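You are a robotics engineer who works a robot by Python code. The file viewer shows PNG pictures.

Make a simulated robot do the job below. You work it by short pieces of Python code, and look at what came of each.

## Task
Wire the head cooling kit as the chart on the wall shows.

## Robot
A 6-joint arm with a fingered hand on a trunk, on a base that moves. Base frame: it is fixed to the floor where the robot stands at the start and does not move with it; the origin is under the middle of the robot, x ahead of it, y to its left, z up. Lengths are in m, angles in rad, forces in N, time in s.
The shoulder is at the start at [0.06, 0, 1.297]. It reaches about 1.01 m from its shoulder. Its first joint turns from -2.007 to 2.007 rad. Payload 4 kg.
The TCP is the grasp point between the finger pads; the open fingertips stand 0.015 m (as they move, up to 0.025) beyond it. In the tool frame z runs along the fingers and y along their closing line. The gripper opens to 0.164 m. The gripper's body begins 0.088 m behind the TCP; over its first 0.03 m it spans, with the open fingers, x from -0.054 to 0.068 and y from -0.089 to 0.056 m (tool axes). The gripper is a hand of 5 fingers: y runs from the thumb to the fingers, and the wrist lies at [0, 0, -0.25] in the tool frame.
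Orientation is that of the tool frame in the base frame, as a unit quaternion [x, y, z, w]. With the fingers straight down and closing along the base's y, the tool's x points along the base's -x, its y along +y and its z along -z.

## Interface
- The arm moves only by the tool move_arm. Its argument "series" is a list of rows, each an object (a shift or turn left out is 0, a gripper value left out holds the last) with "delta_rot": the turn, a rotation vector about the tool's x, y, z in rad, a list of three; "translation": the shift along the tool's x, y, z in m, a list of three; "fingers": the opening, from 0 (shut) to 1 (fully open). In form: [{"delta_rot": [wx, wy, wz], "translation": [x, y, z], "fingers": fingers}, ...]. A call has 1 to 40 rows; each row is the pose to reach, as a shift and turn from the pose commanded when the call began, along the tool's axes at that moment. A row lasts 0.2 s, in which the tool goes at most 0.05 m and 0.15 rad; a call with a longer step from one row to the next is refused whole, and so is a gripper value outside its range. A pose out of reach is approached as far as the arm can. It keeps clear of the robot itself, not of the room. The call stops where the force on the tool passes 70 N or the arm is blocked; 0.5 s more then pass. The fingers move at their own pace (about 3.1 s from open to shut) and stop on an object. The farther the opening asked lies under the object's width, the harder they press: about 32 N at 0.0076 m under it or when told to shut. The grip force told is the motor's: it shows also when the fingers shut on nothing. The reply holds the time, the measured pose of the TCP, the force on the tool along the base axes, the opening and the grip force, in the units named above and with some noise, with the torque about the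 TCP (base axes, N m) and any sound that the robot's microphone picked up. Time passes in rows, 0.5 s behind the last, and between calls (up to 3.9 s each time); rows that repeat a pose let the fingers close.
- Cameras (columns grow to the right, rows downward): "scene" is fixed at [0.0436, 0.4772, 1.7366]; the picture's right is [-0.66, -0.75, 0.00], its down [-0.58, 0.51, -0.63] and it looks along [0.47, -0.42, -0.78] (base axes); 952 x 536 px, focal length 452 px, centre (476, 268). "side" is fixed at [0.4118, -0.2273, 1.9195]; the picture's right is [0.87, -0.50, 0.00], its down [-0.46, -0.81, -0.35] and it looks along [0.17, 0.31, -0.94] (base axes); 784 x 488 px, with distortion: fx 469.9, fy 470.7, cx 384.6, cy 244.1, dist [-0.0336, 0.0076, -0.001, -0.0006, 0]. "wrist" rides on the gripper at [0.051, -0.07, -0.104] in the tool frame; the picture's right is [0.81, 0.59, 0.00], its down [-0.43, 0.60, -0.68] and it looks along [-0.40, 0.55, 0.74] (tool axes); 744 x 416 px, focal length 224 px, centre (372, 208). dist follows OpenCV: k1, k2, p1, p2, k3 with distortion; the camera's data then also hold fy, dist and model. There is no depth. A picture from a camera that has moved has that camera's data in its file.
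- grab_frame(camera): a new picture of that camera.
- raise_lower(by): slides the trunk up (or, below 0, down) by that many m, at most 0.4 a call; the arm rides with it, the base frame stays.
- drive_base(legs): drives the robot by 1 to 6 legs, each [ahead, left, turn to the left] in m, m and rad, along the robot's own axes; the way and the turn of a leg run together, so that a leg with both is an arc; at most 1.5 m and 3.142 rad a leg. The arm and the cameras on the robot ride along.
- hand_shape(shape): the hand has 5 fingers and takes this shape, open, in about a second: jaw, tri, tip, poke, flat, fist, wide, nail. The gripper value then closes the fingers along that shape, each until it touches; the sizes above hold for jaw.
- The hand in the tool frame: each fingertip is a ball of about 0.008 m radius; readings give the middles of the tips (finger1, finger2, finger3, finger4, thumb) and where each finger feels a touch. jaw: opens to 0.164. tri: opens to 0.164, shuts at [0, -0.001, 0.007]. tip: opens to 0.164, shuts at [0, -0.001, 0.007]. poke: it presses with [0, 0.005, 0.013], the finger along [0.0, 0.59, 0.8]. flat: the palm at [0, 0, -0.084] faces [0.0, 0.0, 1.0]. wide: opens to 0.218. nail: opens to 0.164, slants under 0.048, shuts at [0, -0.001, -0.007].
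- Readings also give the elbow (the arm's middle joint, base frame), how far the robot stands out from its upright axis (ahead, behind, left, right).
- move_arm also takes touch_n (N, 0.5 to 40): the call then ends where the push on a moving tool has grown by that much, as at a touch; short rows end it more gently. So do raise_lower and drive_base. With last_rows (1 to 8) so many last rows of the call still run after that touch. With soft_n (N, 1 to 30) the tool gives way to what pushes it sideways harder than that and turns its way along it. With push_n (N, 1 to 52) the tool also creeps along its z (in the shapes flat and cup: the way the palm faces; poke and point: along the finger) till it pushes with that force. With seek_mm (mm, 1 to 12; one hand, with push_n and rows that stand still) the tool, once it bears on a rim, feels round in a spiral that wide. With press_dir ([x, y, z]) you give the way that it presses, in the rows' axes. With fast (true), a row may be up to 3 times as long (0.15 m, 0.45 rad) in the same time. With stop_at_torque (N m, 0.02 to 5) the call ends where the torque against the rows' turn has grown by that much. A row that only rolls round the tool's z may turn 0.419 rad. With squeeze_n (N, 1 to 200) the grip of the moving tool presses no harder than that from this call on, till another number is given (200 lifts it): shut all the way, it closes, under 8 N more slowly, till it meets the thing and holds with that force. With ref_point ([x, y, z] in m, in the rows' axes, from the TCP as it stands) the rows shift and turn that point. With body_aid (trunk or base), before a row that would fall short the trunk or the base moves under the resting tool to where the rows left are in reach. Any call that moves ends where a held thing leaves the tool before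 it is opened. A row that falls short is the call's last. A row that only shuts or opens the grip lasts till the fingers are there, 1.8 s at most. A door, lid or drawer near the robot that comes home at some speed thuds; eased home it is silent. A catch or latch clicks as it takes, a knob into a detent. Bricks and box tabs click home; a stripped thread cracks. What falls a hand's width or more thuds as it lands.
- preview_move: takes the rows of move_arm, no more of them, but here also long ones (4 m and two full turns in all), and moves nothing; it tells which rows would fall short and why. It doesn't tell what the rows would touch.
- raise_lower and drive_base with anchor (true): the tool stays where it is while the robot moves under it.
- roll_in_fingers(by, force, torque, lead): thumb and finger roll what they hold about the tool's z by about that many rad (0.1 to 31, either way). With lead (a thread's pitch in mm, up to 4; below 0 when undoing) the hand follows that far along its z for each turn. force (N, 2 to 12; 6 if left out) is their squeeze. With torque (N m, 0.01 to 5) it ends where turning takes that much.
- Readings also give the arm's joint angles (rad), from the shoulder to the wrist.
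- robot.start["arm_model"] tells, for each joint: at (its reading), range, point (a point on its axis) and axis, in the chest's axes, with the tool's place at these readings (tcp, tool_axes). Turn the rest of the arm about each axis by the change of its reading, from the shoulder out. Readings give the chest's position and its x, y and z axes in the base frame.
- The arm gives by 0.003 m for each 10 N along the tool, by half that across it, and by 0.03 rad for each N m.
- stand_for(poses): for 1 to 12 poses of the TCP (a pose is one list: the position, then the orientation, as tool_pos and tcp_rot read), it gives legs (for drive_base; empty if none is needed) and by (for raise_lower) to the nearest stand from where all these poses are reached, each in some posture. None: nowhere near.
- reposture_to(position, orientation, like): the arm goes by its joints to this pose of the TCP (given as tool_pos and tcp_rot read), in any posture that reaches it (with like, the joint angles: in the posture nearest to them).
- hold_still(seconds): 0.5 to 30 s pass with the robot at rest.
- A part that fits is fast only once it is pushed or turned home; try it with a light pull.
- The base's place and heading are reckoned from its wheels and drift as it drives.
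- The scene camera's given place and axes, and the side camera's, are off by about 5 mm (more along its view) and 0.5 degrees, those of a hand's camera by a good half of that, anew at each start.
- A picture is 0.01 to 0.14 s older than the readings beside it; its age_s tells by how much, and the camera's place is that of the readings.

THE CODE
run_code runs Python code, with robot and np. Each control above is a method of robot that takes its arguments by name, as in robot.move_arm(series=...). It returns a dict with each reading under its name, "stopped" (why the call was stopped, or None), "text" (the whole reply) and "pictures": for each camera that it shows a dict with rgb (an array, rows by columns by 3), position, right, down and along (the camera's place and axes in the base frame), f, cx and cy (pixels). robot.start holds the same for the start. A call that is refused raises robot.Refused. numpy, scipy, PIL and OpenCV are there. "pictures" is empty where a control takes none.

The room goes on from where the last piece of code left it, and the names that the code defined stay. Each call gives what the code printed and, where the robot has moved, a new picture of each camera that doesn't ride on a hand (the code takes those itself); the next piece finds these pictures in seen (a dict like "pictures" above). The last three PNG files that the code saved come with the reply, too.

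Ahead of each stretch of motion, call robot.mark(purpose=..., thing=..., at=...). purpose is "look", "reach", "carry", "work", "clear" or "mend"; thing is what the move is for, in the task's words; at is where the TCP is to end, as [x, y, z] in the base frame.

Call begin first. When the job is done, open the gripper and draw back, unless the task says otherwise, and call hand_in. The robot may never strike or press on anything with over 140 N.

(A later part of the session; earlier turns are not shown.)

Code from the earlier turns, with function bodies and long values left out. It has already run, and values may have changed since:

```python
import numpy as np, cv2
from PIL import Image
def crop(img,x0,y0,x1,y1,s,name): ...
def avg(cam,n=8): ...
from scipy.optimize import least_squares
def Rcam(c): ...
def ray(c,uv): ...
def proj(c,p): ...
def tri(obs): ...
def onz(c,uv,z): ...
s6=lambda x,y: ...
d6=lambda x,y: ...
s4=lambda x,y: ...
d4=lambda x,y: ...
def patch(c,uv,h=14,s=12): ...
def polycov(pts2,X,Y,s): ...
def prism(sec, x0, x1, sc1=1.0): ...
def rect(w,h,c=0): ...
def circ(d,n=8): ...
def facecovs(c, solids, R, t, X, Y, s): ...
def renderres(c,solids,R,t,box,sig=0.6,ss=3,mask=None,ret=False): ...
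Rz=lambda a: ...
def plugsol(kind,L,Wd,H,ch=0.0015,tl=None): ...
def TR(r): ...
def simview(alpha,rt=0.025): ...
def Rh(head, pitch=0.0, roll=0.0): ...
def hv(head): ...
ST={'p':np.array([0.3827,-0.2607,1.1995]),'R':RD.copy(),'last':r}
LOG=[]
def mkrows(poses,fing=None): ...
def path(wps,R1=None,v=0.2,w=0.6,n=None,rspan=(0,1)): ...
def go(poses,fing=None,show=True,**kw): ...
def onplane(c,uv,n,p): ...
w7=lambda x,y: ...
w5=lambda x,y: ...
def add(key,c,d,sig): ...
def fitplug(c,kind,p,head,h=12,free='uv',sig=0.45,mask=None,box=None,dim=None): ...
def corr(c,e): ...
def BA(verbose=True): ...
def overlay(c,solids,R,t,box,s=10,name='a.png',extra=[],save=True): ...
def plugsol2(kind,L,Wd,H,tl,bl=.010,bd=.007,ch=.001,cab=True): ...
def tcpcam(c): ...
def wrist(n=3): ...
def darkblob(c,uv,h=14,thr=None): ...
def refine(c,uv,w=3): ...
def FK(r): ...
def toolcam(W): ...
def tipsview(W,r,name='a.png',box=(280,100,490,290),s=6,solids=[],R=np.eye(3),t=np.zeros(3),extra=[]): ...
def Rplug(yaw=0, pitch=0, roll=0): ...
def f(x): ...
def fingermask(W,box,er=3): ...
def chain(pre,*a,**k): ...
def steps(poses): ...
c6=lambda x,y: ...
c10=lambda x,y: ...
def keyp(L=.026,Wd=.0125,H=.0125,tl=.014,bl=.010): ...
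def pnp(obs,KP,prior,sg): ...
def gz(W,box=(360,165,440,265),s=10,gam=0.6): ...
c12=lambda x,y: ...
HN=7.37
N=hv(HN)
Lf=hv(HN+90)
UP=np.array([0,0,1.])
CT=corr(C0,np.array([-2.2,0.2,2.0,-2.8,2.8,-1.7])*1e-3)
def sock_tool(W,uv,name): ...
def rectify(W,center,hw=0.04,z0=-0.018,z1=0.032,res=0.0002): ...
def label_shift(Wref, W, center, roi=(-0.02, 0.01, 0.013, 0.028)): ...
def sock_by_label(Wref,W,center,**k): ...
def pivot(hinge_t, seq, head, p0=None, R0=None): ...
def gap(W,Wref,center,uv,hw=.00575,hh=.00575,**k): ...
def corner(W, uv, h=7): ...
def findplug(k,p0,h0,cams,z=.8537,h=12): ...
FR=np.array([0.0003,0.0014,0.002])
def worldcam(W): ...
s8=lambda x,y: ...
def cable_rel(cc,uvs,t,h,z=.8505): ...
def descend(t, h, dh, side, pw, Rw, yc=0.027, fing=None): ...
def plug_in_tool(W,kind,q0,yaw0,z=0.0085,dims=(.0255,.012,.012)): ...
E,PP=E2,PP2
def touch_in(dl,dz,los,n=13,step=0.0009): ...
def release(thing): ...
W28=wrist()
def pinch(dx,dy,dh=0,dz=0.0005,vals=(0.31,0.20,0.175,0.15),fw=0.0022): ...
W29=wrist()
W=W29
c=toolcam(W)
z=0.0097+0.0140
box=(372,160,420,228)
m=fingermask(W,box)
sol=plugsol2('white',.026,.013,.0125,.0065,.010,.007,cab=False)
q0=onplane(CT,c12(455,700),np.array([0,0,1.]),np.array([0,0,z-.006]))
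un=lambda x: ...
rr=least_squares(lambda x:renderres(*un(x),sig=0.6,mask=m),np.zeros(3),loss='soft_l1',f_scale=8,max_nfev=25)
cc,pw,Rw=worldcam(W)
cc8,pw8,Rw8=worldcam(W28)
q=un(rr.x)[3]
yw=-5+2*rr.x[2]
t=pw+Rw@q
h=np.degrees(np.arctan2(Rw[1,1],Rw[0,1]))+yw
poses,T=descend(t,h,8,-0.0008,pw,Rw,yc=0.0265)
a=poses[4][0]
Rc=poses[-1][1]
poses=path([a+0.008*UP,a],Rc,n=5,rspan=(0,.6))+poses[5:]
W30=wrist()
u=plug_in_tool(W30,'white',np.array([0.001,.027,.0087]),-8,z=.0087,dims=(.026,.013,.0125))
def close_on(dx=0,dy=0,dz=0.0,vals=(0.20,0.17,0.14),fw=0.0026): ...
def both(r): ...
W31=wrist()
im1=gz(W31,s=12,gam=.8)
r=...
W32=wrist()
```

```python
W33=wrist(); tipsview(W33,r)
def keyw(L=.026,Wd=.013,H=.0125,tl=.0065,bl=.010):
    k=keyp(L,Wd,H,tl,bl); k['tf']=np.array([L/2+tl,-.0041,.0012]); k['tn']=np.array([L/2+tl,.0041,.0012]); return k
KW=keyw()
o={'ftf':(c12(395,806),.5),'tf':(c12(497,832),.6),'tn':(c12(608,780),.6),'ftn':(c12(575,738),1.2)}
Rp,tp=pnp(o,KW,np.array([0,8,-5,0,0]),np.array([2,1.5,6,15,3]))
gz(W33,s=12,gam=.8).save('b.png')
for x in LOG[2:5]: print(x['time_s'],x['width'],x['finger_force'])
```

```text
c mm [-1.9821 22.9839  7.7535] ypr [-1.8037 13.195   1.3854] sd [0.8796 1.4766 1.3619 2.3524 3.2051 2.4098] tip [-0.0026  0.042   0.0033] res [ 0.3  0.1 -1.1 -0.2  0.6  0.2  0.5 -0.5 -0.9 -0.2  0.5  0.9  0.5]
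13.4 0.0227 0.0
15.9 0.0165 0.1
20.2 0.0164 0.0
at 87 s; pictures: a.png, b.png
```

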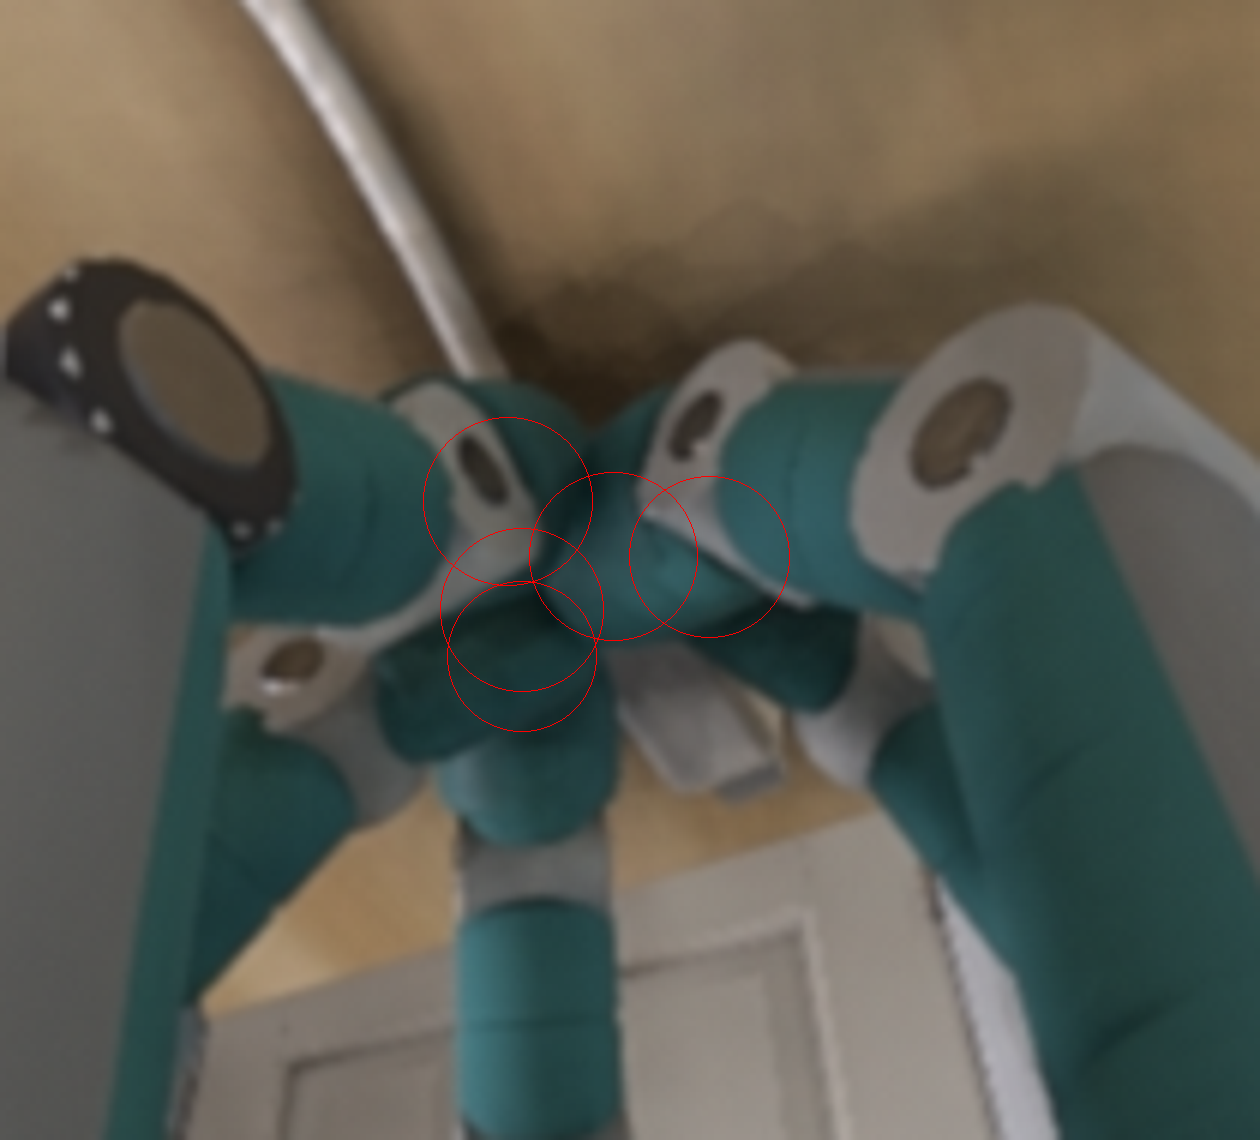

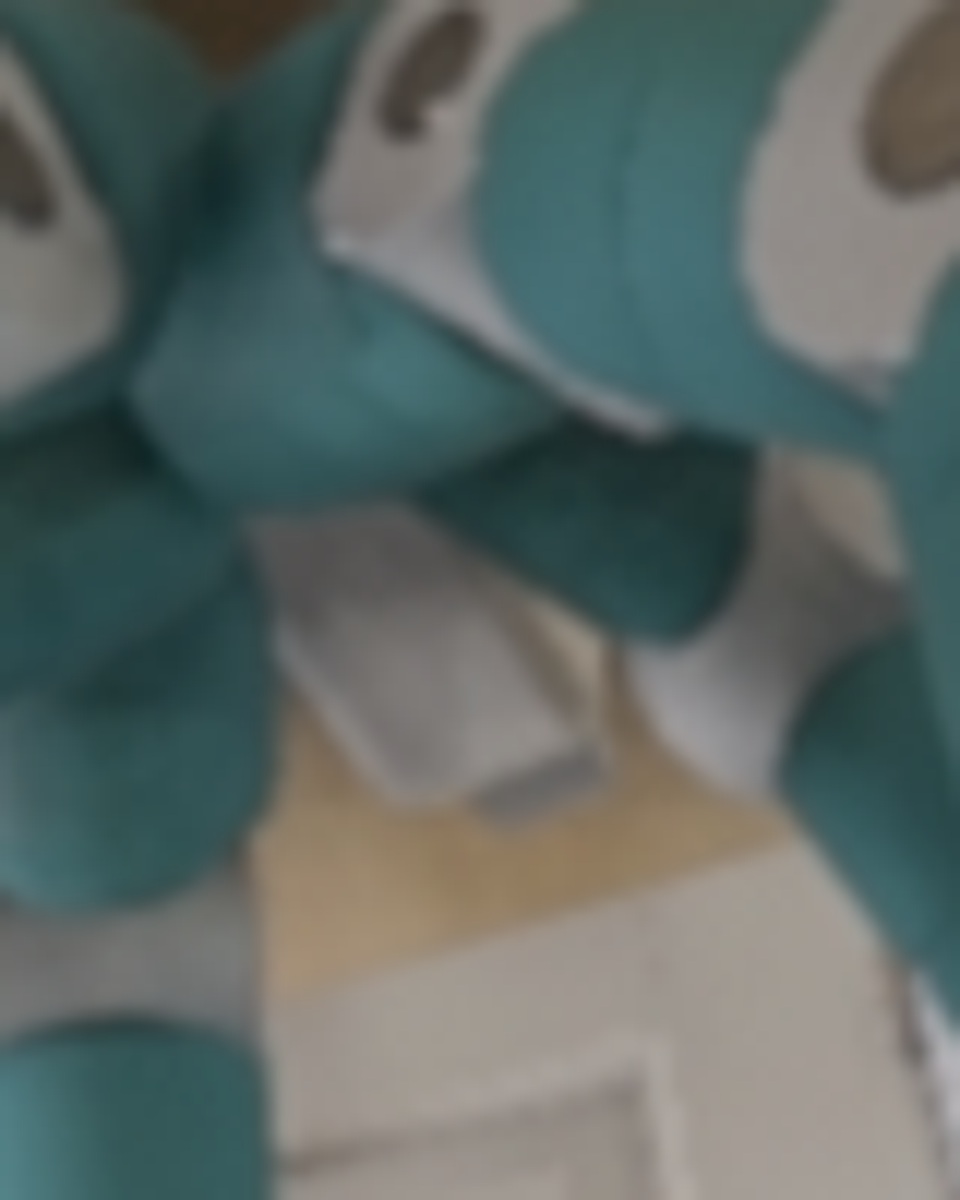

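```python
p=ST['p'].copy(); R=ST['R']; Y=R[:,1]
robot.mark(purpose='mend',thing='white lead, right plug',at=(p-0.004*Y).tolist())
r=go([(p-0.003*Y+0.0007*UP,R),(p-0.004*Y+0.001*UP,R),(p-0.004*Y+0.001*UP,R),(p-0.004*Y+0.001*UP,R)],0.29)
W34=wrist(); u=plug_in_tool(W34,'white',np.array([0.000,.029,.0095]),-4,z=.0095,dims=(.026,.013,.0125)); tipsview(W34,r,solids=u[1],R=u[2],t=u[3])
```

```text
time_s: 88.5
tool_pos: [0.4655, -0.2248, 0.8687]
tcp_rot: [0.99, 0.139, 0.0, -0.004]
force: [1.3, -2.6, 4.2]
mean force: [0.69, -2.24, 3.43]
torque: [0.09, -0.01, 0.03]
width: 0.0504
finger_force: 0.0
shape: jaw
fingertips: [[0.03, -0.0111, 0.0061], [0.0188, 0.0264, 0.0067], [-0.019, 0.0253, 0.0074], [-0.0307, -0.0096, 0.0074], [0.0002, -0.0332, 0.0062]]
joint angles: [0.511, 0.887, 0.0, 1.932, 0.023, 0.326, 0.759]
elbow: [0.3205, -0.1435, 1.4905]
joints allow a turn about the tool's z of: [2.269, -3.665]
trunk travel left (down, up): [-0.825, 0.165]
robot x, y, heading: [0.0018, -0.0023, -0.0]
stands out: [0.531, 0.308, 0.308, 0.308]
chest position: [0.0015, -0.0004, 1.2973]
chest axes: [[1.0, -0.0001, -0.0013], [0.0001, 1.0, 0.0003], [0.0013, -0.0003, 1.0]]
cmd err mm [ 1.1532 -1.5636  2.    ] rot err deg [ 0.4538  0.0652 -0.3566]
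plug in tool [-0.0024  0.0293  0.0095] yaw -12.742688227485692
at 88 s; pictures: scene, side, a.png
```

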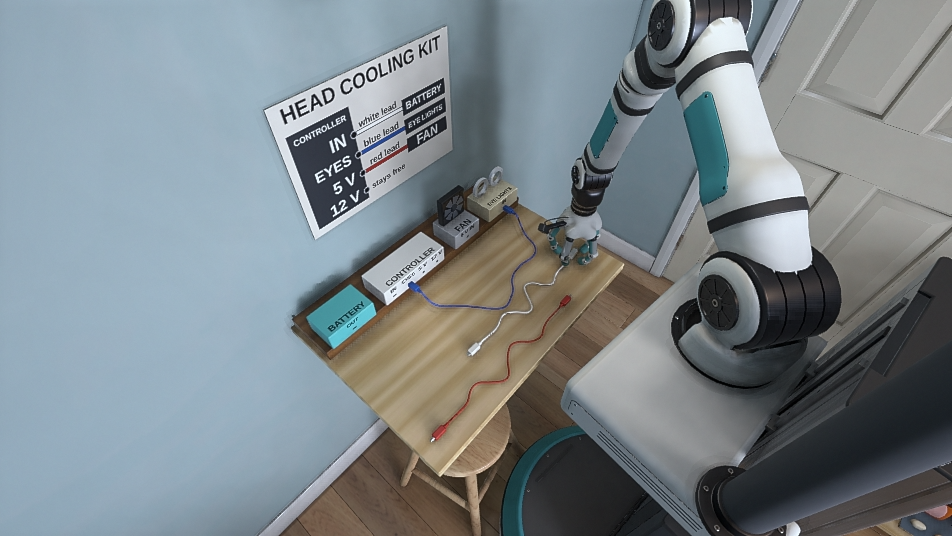

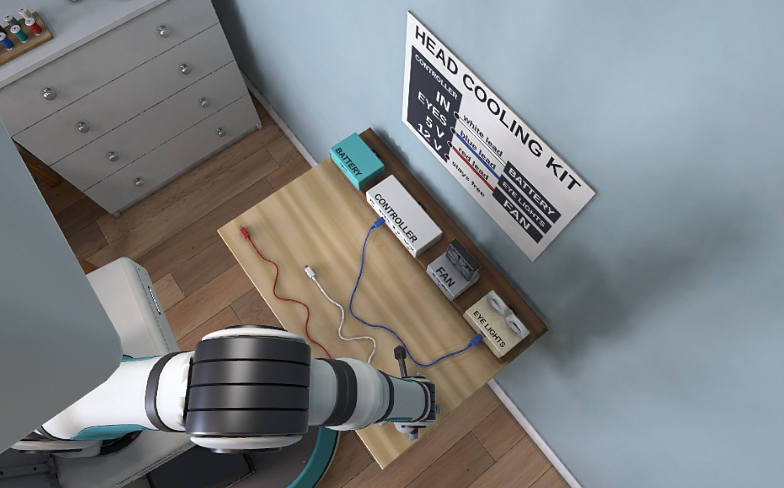

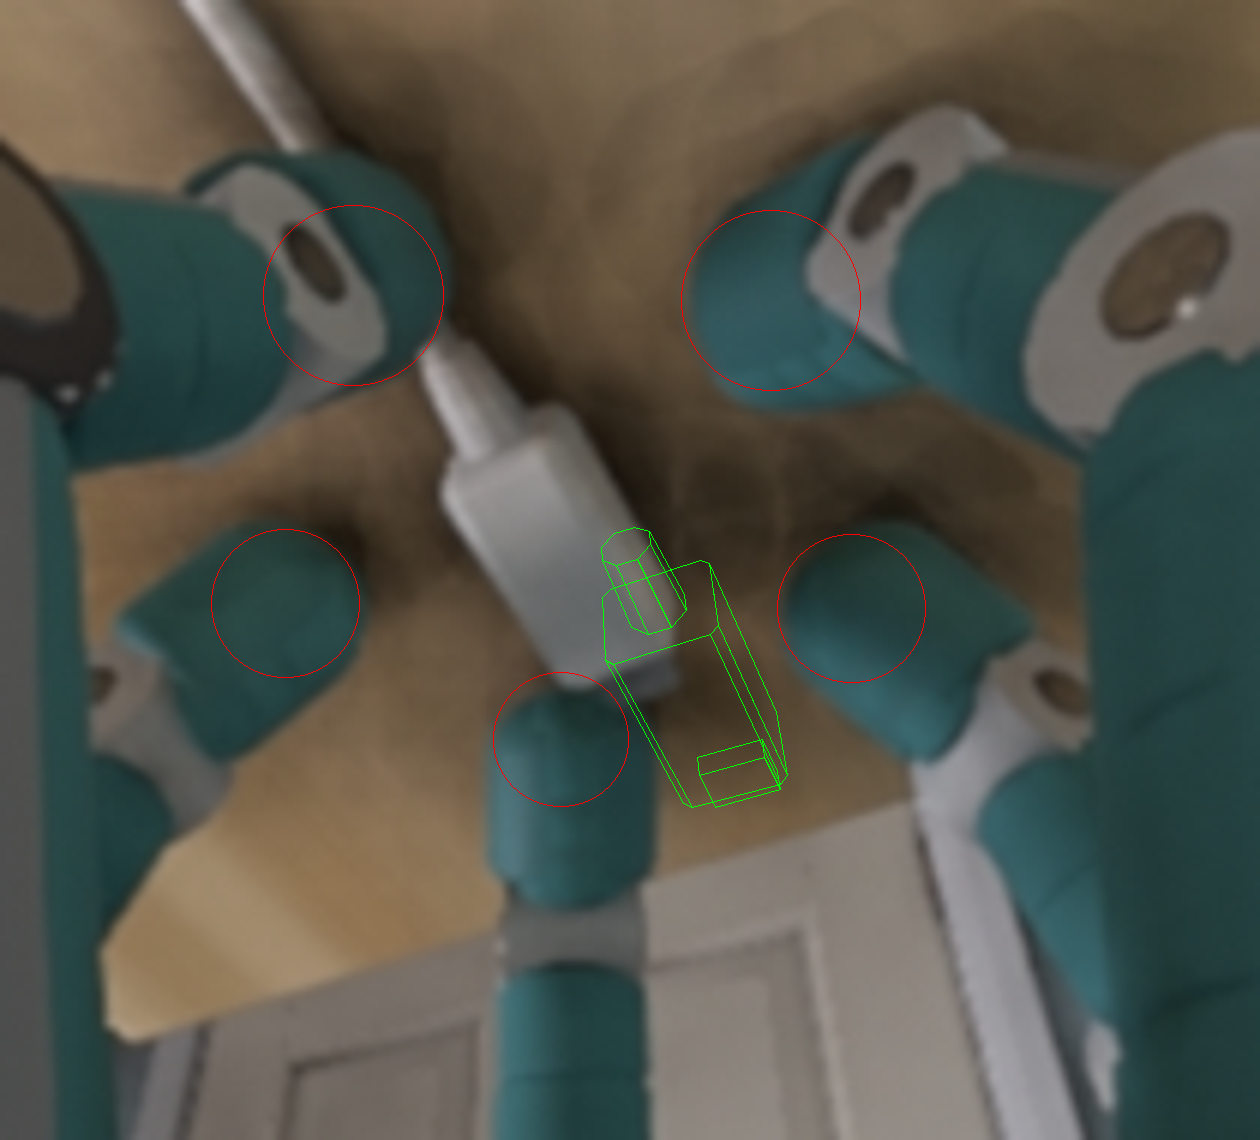

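```python
zt=0.0087+(r['tool_pos'][2]-0.8657)
q0=onplane(CT,c6(560,545),UP,np.array([0,0,zt])); print(q0)
u=plug_in_tool(W34,'white',q0,-4,z=zt,dims=(.026,.013,.0125)); tipsview(W34,r,solids=u[1],R=u[2],t=u[3])
cc,pw,Rw=worldcam(W34); t=pw+Rw@u[3]; d_=Rw@u[2][:,0]; h=np.degrees(np.arctan2(d_[1],d_[0])); print(t,h)
cable_rel(cc,[c6(*k) for k in [(305,135),(255,70),(210,8)]],t,h,z=t[2]-0.0038)
crop(W34['rgb'],200,0,500,250,4,'b.png')
```

```text
[-0.0039  0.0041  0.0117]
plug in tool [-0.004   0.0052  0.0117] yaw -7.552229876939897
[ 0.463  -0.2301  0.8567] -81.52122689496997
[(-50, np.float64(0.2)), (-56, np.float64(-0.3)), (-62, np.float64(-0.6))]
at 88 s; pictures: a.png, b.png
```

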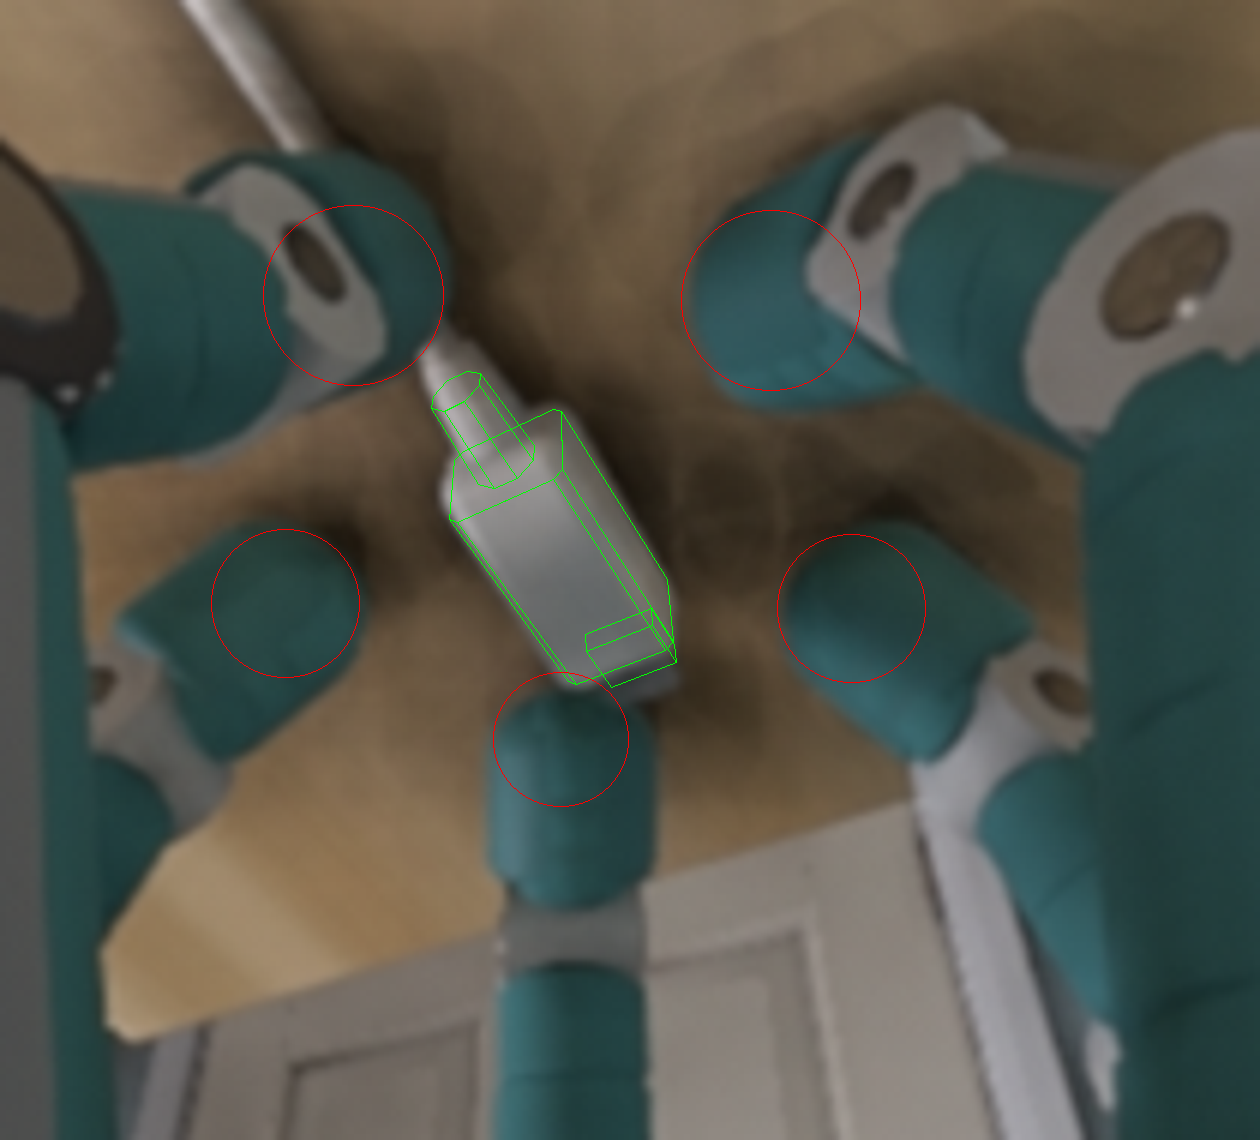

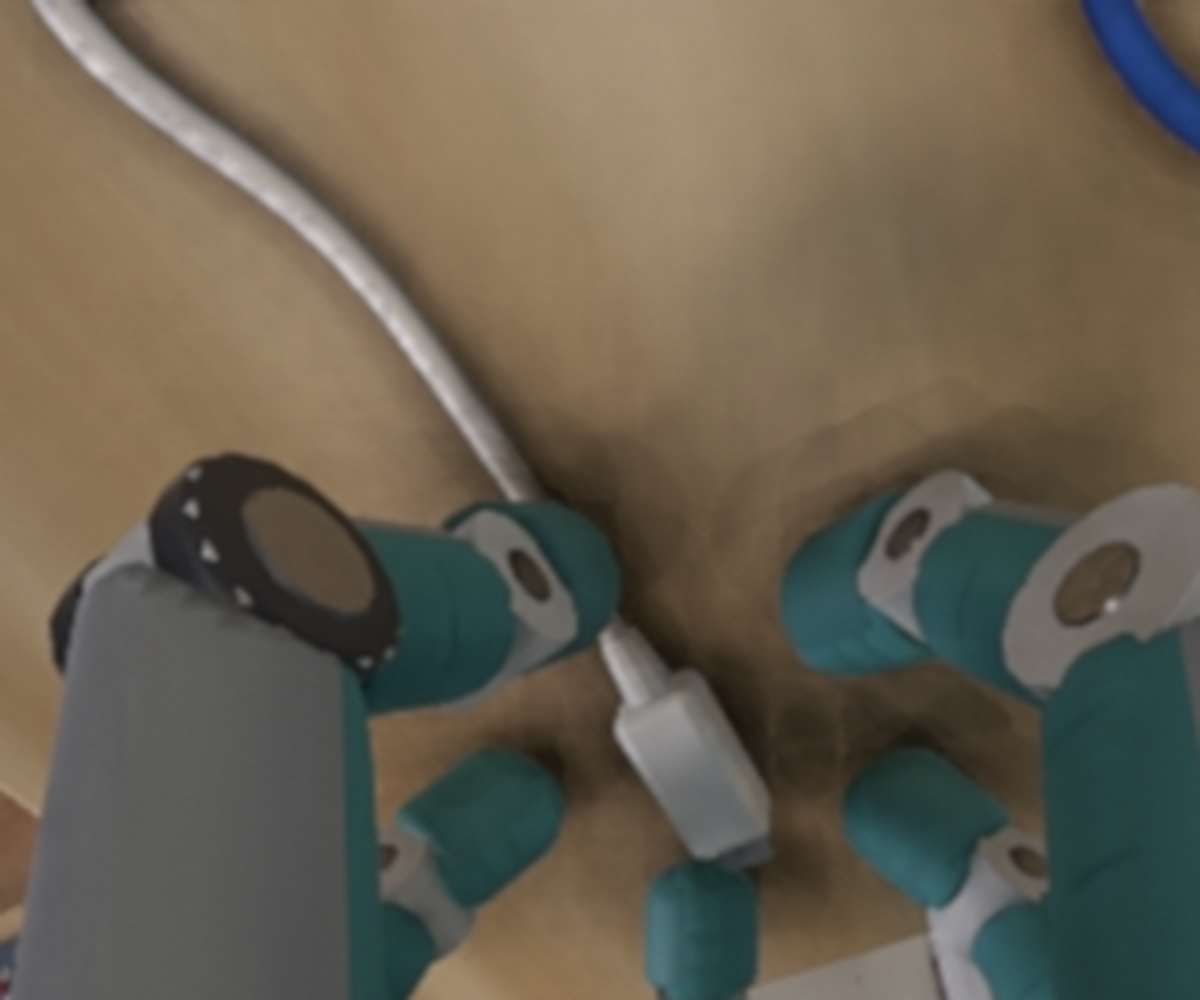

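```python
def descend2(t,h,dh,pw,Rw,back=0.007,beta=5.5,ypair=0.0257,pre=None,n=5):
    hh=h+dh; Rc=Rh(hh,-beta); pin=t-back*hv(h)
    T=pin-Rc@np.array([0,.0198,.007]); T[2]=t[2]-0.0062+0.008-(Rc@np.array([0,ypair,.007]))[2]
    a=ST['p']+(T-pw)+0.0035*UP
    if pre is None: poses=path([a+0.007*UP,a],Rc,n=n,rspan=(0,.7))
    else: poses=chain(pre,[a+0.005*UP,a],Rc,n=n,rspan=(0,.7))
    return poses+[(a-0.001*i*UP,Rc) for i in range(1,10)],T
p=ST['p'].copy()
ST['p']=TR(r)[0]-0.0*UP   # rows are steps from the commanded pose; the press of 2 mm is added below
tt=t.copy()
poses,T=descend2(tt,h,5,pw-0.002*UP,Rw,pre=[(ST['p']+0.005*UP,ST['R']),(ST['p']+0.009*UP,ST['R'])],n=6)
robot.mark(purpose='mend',thing='white lead, right plug',at=T.tolist())
r=go(poses,touch_n=2.0,squeeze_n=3)
def plug_in_tool2(W,r,kind,q0,yaw0,beta=5.5,dims=(.026,.013,.0125)):
    # the plug lies on the table, which the pair touches
    c=toolcam(W); ft=np.array(r['fingertips']); yp=ft[1:3,1].mean()
    zof=lambda y:0.007+(0.008-dims[2]/2)-(y-yp)*np.tan(np.radians(beta))
    x0,y0=np.round(proj(c,np.r_[q0,zof(q0[1])])).astype(int); box=(x0-26,y0-26,x0+26,y0+24)
    sol=plugsol2(kind,*dims,{'blue':.014,'white':.0065,'red':.0095}[kind],.010,.007,cab=False); m=fingermask(W,box)
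    un=lambda x:(c,sol,Rplug(yaw0+2*x[2],beta),np.r_[q0+x[:2]*1e-3,zof(q0[1]+x[1]*1e-3)],box)
    rr=least_squares(lambda x:renderres(*un(x),sig=0.6,mask=m),np.zeros(3),loss='soft_l1',f_scale=8,max_nfev=25)
    print('plug in tool',un(rr.x)[3],'yaw',yaw0+2*rr.x[2]); u=un(rr.x); tipsview(W,r,solids=u[1],R=u[2],t=u[3]); return u
W35=wrist(); u=plug_in_tool2(W35,r,'white',np.array([0,.027]),-5)
```

```text
time_s: 91.8
tool_pos: [0.457, -0.2052, 0.8689]
tcp_rot: [0.992, 0.116, -0.005, -0.051]
force: [-0.4, -0.3, 0.0]
torque: [-0.01, 0.0, 0.03]
width: 0.0474
finger_force: 0.1
shape: jaw
fingertips: [[0.03, -0.0111, 0.0061], [0.0182, 0.0259, 0.0079], [-0.0182, 0.0255, 0.0066], [-0.0307, -0.0096, 0.0074], [0.0002, -0.0318, 0.0072]]
joint angles: [0.52, 0.885, 0.0, 1.936, 0.201, 0.394, 0.628]
elbow: [0.3176, -0.1462, 1.4909]
joints allow a turn about the tool's z of: [2.269, -3.665]
trunk travel left (down, up): [-0.825, 0.165]
robot x, y, heading: [0.0018, -0.0023, -0.0]
stands out: [0.525, 0.308, 0.308, 0.308]
chest position: [0.0017, -0.0002, 1.2972]
chest axes: [[1.0, 0.0, -0.0015], [0.0, 1.0, 0.0002], [0.0015, -0.0002, 1.0]]
stopped in row 13: the force on the tool changed by as much as was asked; the commanded pose now lies on the row's line, as far along as the tool got
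cmd err mm [-0.6189  0.1257  4.216 ] rot err deg [ 0.3885 -0.02   -0.1448]
plug in tool [-0.0005  0.032   0.0081] yaw -8.33083733361409
at 92 s; pictures: scene, side, a.png
```

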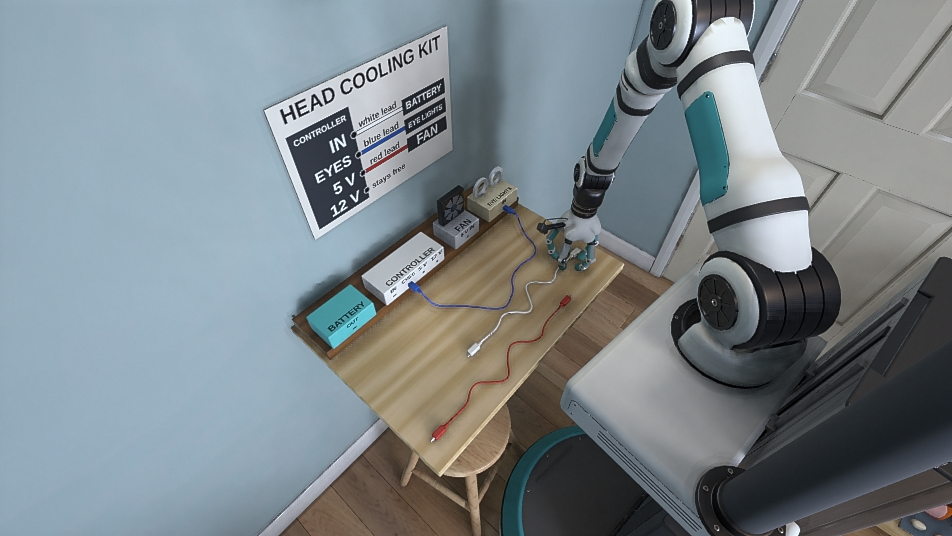

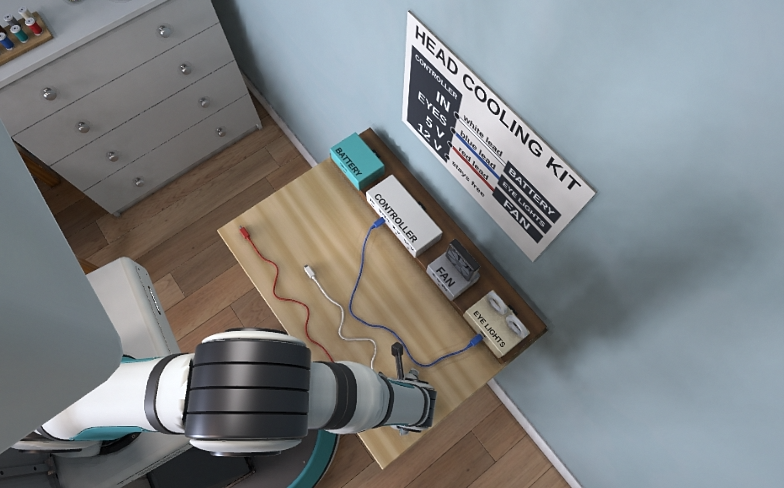

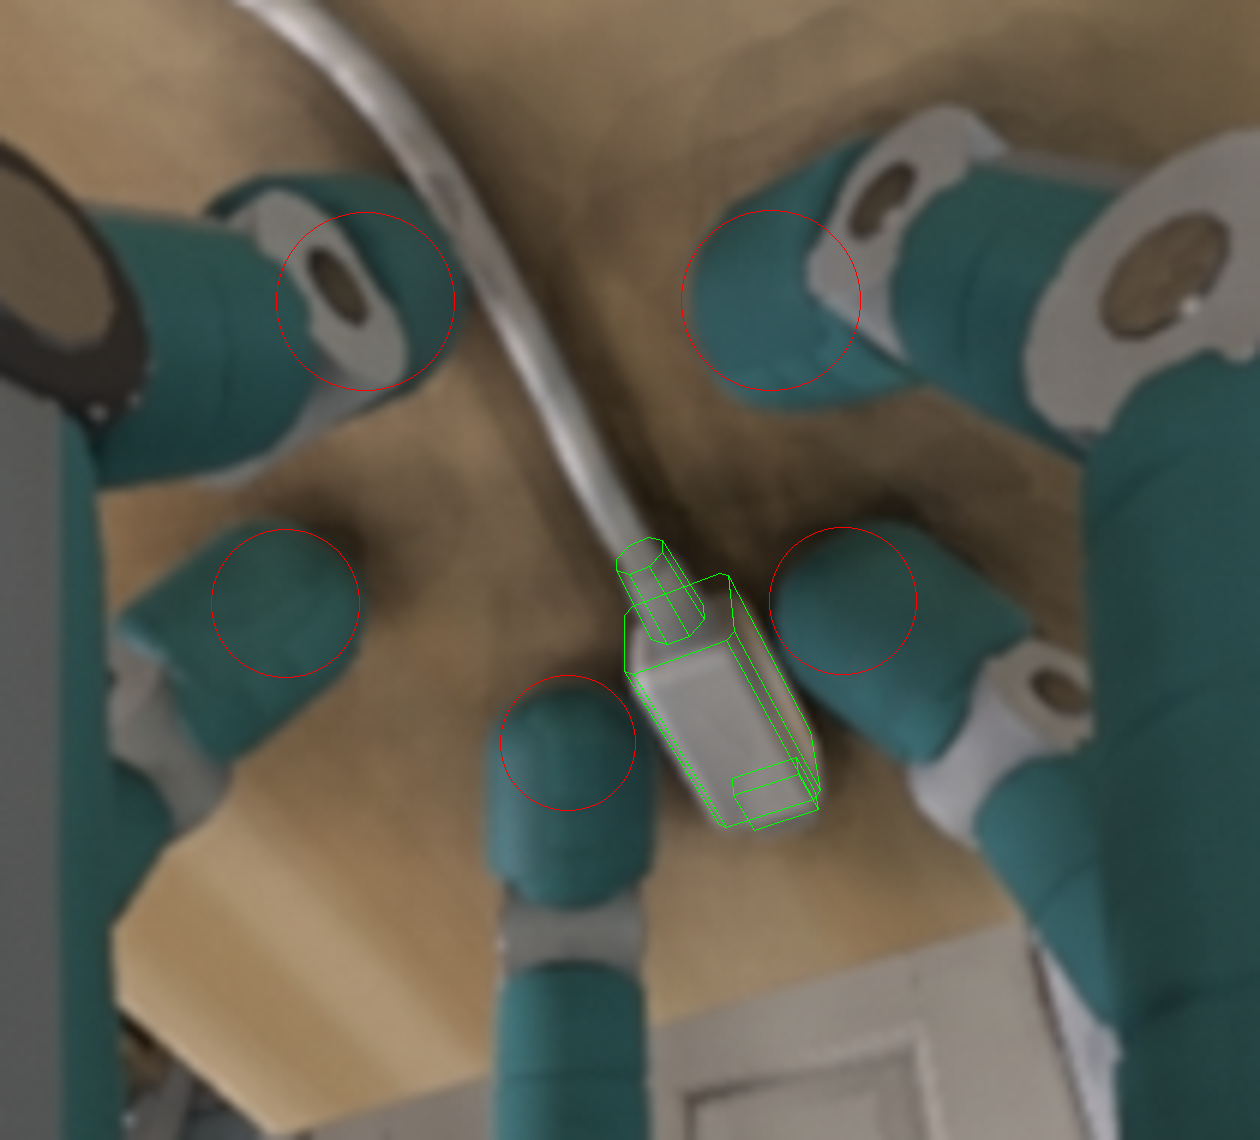

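```python
def close2(dx,dy,dh=0,dz=0.0,vals=(0.29,0.20,0.165,0.135),fw=0.002,sq=3,hold=2):
    p=ST['p'].copy(); R0=ST['R']; R=Rz(np.radians(dh))@R0; X=R[:,0]; Y=R[:,1]*[1,1,0]; Y/=np.linalg.norm(Y)
    hg=np.array([0,.02,.007]); a=p+R0@hg-R@hg+dx*X+dy*Y+dz*UP
    poses=[(a+0.0004*UP,R),(a,R),(a+0.5*fw*Y-0.0003*UP,R),(a+fw*Y-0.0005*UP,R)]+[(a+fw*Y-0.0005*UP,R)]*hold
    return go(poses,list(vals)+[vals[-1]]*hold,squeeze_n=sq)
robot.mark(purpose='mend',thing='white lead, right plug',at=ST['p'].tolist())
r=close2(0.0003,0.0055,dh=-2,hold=3)
W36=wrist(); gz(W36,s=12,gam=.8).save('a.png')
```

```text
time_s: 94.0
tool_pos: [0.4594, -0.2118, 0.8681]
tcp_rot: [0.994, 0.099, -0.006, -0.052]
force: [0.1, -0.6, -0.5]
mean force: [-0.2, 0.03, 0.13]
torque: [-0.01, -0.01, 0.02]
width: 0.0238
finger_force: 0.0
shape: jaw
fingertips: [[0.0172, -0.0046, 0.0052], [0.0132, 0.0162, 0.006], [-0.0134, 0.0159, 0.0065], [-0.0145, -0.0049, 0.0045], [-0.0001, -0.0151, 0.0046]]
touch: [-, [0.0069, 0.0159, 0.0059], [-0.007, 0.0168, 0.0049], -, -]
joint angles: [0.532, 0.894, 0.0, 1.918, 0.199, 0.405, 0.653]
elbow: [0.3147, -0.1543, 1.4875]
joints allow a turn about the tool's z of: [2.269, -3.665]
trunk travel left (down, up): [-0.825, 0.165]
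robot x, y, heading: [0.0018, -0.0023, -0.0]
stands out: [0.525, 0.308, 0.308, 0.308]
chest position: [0.0017, -0.0003, 1.2973]
chest axes: [[1.0, 0.0, -0.0015], [0.0, 1.0, 0.0002], [0.0015, -0.0002, 1.0]]
cmd err mm [-0.0421  0.5452 -0.3   ] rot err deg [ 0.4702  0.1904 -0.0988]
at 94 s; pictures: scene, side, a.png
```

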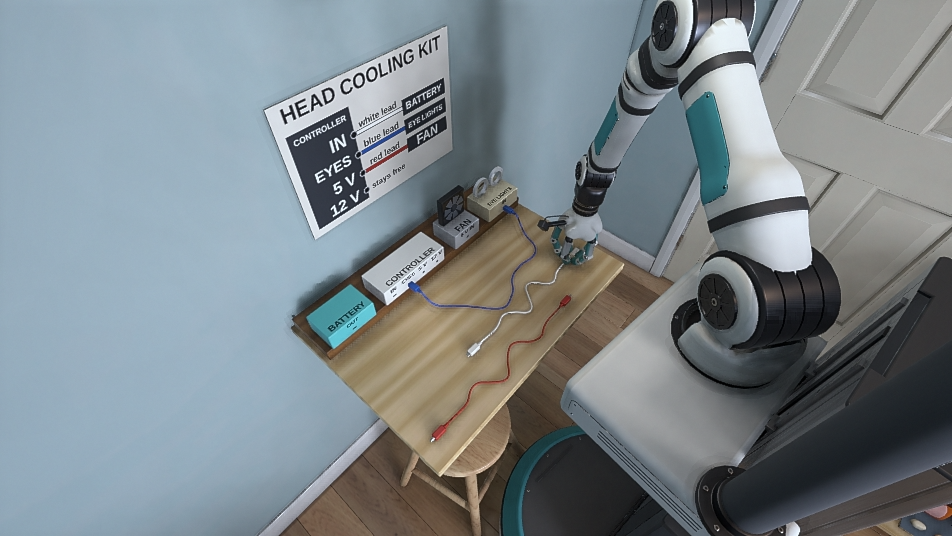

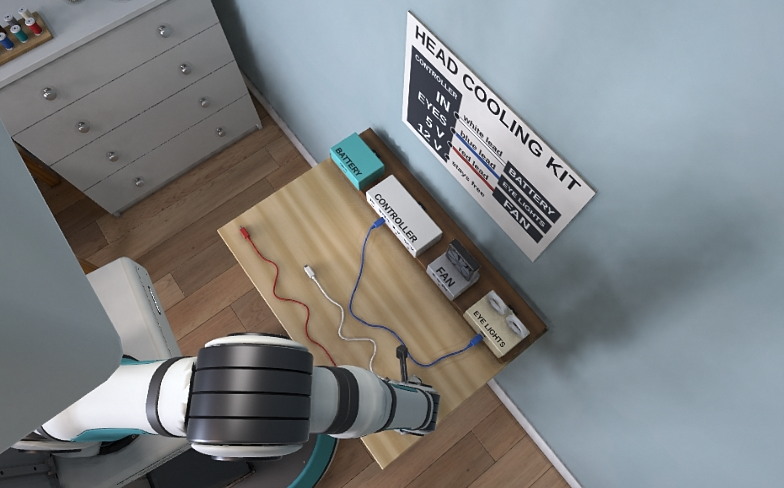

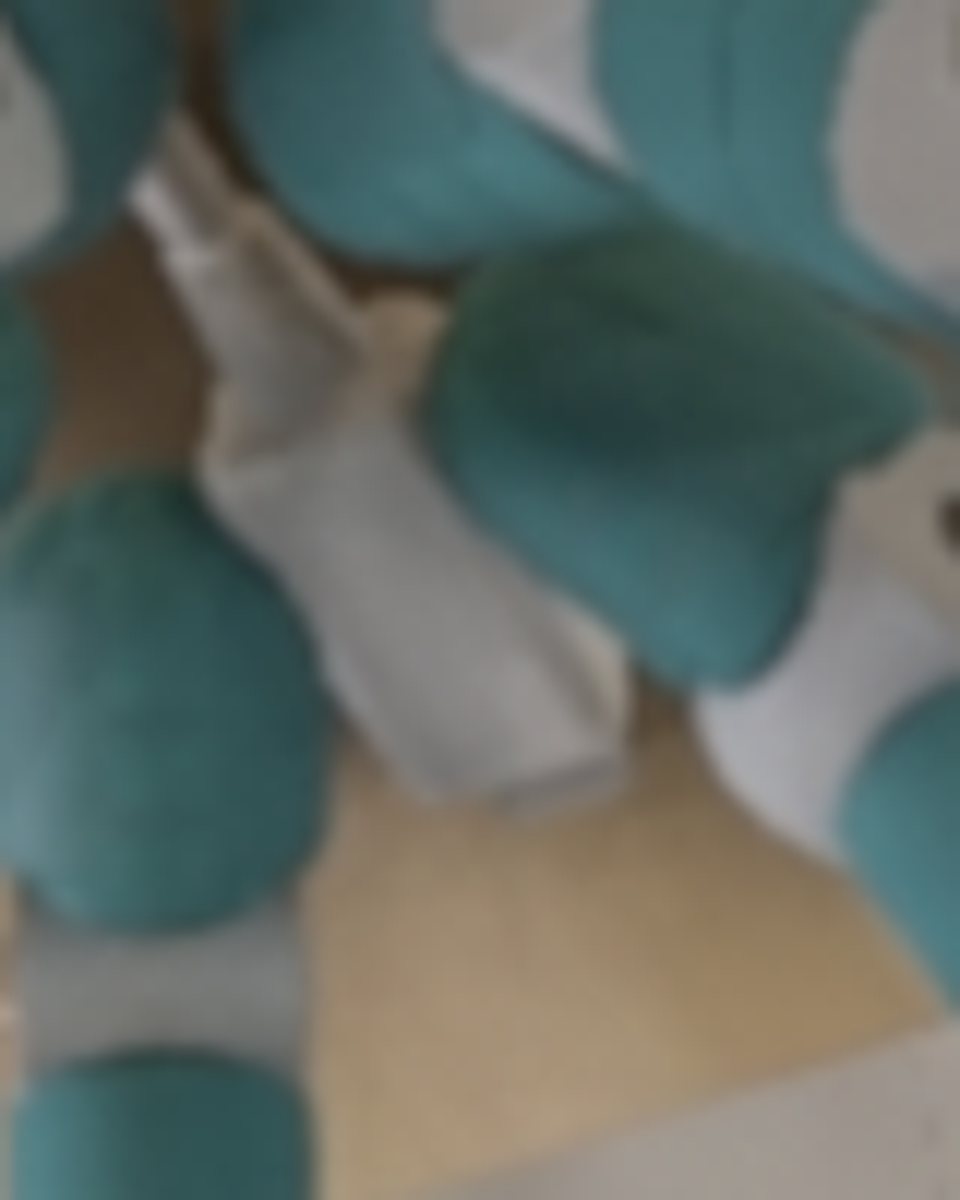

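```python
o={'ftf':(c12(428,808),.6),'rtf':(c12(200,490),.7),'tf':(c12(520,820),.7),'tn':(c12(625,778),.7),'ftn':(c12(610,740),1.5),'boot':(c12(200,235),1),'rbn':(c12(428,288),1.2)}
Rp,tp=pnp(o,KW,np.array([0,8.5,-3,5,0]),np.array([1.5,1.2,6,15,3]))
robot.mark(purpose='carry',thing='white lead, right plug',at=(ST['p']+0.02*UP).tolist())
r=go([(ST['p']+k*UP,ST['R']) for k in (.002,.007,.014,.021)])
W37=wrist(); gz(W37,s=12,gam=.8).save('b.png')
if both(r):
    tip=Rp@KW['tip']+tp; Rg=Rh(HN+1.5,10)
    goal=PP['sIN']+FR-0.015*N+0.006*Lf-0.002*UP-Rg@tip
    robot.mark(purpose='carry',thing='white lead, right plug',at=goal.tolist())
    poses=path([[0.49,-0.18,0.94],[0.525,-0.02,0.965],[0.525,0.15,0.955],goal-0.022*N+0.002*Lf+0.012*UP,goal],Rg,n=26,rspan=(0,.6)); print(steps(poses))
    print(robot.preview_move(series=mkrows(poses))['text'])
    r=go(poses)
    W38=wrist(); gz(W38,s=12,gam=.8).save('a.png'); crop(W38['rgb'],0,0,744,416,2,'c.png')
```

```text
c mm [-0.7504 24.6857  8.233 ] ypr [-3.4404 10.2861  1.7985] sd [0.5375 0.9561 1.0529 0.9232 1.6233 2.2909] tip [-0.0019  0.0438  0.0048] res [-0.3 -0.5  0.3 -0.2 -0.9  0.4  1.3 -0.   0.2 -0.4  0.6  0.4 -1.5  0.2 -0.2 -0.2 -0.1  0.4  0.6]
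time_s: 95.3
tool_pos: [0.458, -0.2107, 0.8894]
tcp_rot: [0.994, 0.099, -0.005, -0.051]
force: [0.8, -0.2, 0.1]
torque: [-0.03, 0.01, -0.01]
width: 0.0213
finger_force: 0.1
shape: jaw
fingertips: [[0.018, -0.0059, 0.007], [0.0131, 0.0148, 0.0075], [-0.0132, 0.0151, 0.0067], [-0.0179, -0.0058, 0.0071], [-0.0005, -0.0191, 0.0072]]
touch: [-, [0.0071, 0.0155, 0.0066], [-0.0072, 0.0152, 0.0065], -, -]
joint angles: [0.531, 0.836, 0.0, 1.948, 0.187, 0.431, 0.667]
elbow: [0.3081, -0.1457, 1.5056]
joints allow a turn about the tool's z of: [2.269, -3.665]
trunk travel left (down, up): [-0.825, 0.165]
robot x, y, heading: [0.0018, -0.0023, -0.0]
stands out: [0.524, 0.308, 0.308, 0.308]
chest position: [0.0016, -0.0002, 1.2973]
chest axes: [[1.0, 0.0, -0.0014], [0.0, 1.0, 0.0002], [0.0014, -0.0002, 1.0]]
cmd err mm [-1.4421  1.6452 -0.    ] rot err deg [ 0.3678  0.0651 -0.1037]
(np.float64(0.02863033425542107), np.float64(0.13199057641644682))
every row is in reach
fingertips at the last pose, as now bent (base frame): [[0.562, 0.225, 0.886], [0.583, 0.223, 0.89], [0.587, 0.198, 0.89], [0.568, 0.19, 0.886], [0.552, 0.206, 0.884]]
time_s: 101.8
tool_pos: [0.5671, 0.2091, 0.8946]
tcp_rot: [0.649, 0.756, 0.067, 0.057]
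force: [0.2, 0.8, -0.2]
torque: [0.01, 0.0, -0.01]
width: 0.0214
finger_force: 0.1
shape: jaw
fingertips: [[0.018, -0.0059, 0.007], [0.0121, 0.016, 0.007], [-0.0121, 0.0156, 0.0067], [-0.0179, -0.0058, 0.0071], [-0.0005, -0.0191, 0.0072]]
touch: [-, [0.0062, 0.0142, 0.0067], [-0.0072, 0.0167, 0.0075], -, -]
joint angles: [-0.408, 0.881, 0.0, 1.819, -0.159, 0.271, 0.405]
elbow: [0.3333, 0.1178, 1.4904]
joints allow a turn about the tool's z of: [2.618, -3.316]
trunk travel left (down, up): [-0.825, 0.165]
robot x, y, heading: [0.0018, -0.0023, -0.0]
stands out: [0.622, 0.308, 0.308, 0.308]
chest position: [0.002, 0.0042, 1.2953]
chest axes: [[1.0, 0.0, -0.0017], [0.0, 1.0, -0.0017], [0.0017, 0.0017, 1.0]]
cmd err mm [-1.8828  0.7801  1.3208] rot err deg [ 0.0581 -0.0828 -0.156 ]
at 102 s; pictures: scene, side, b.png, a.png, c.png
```

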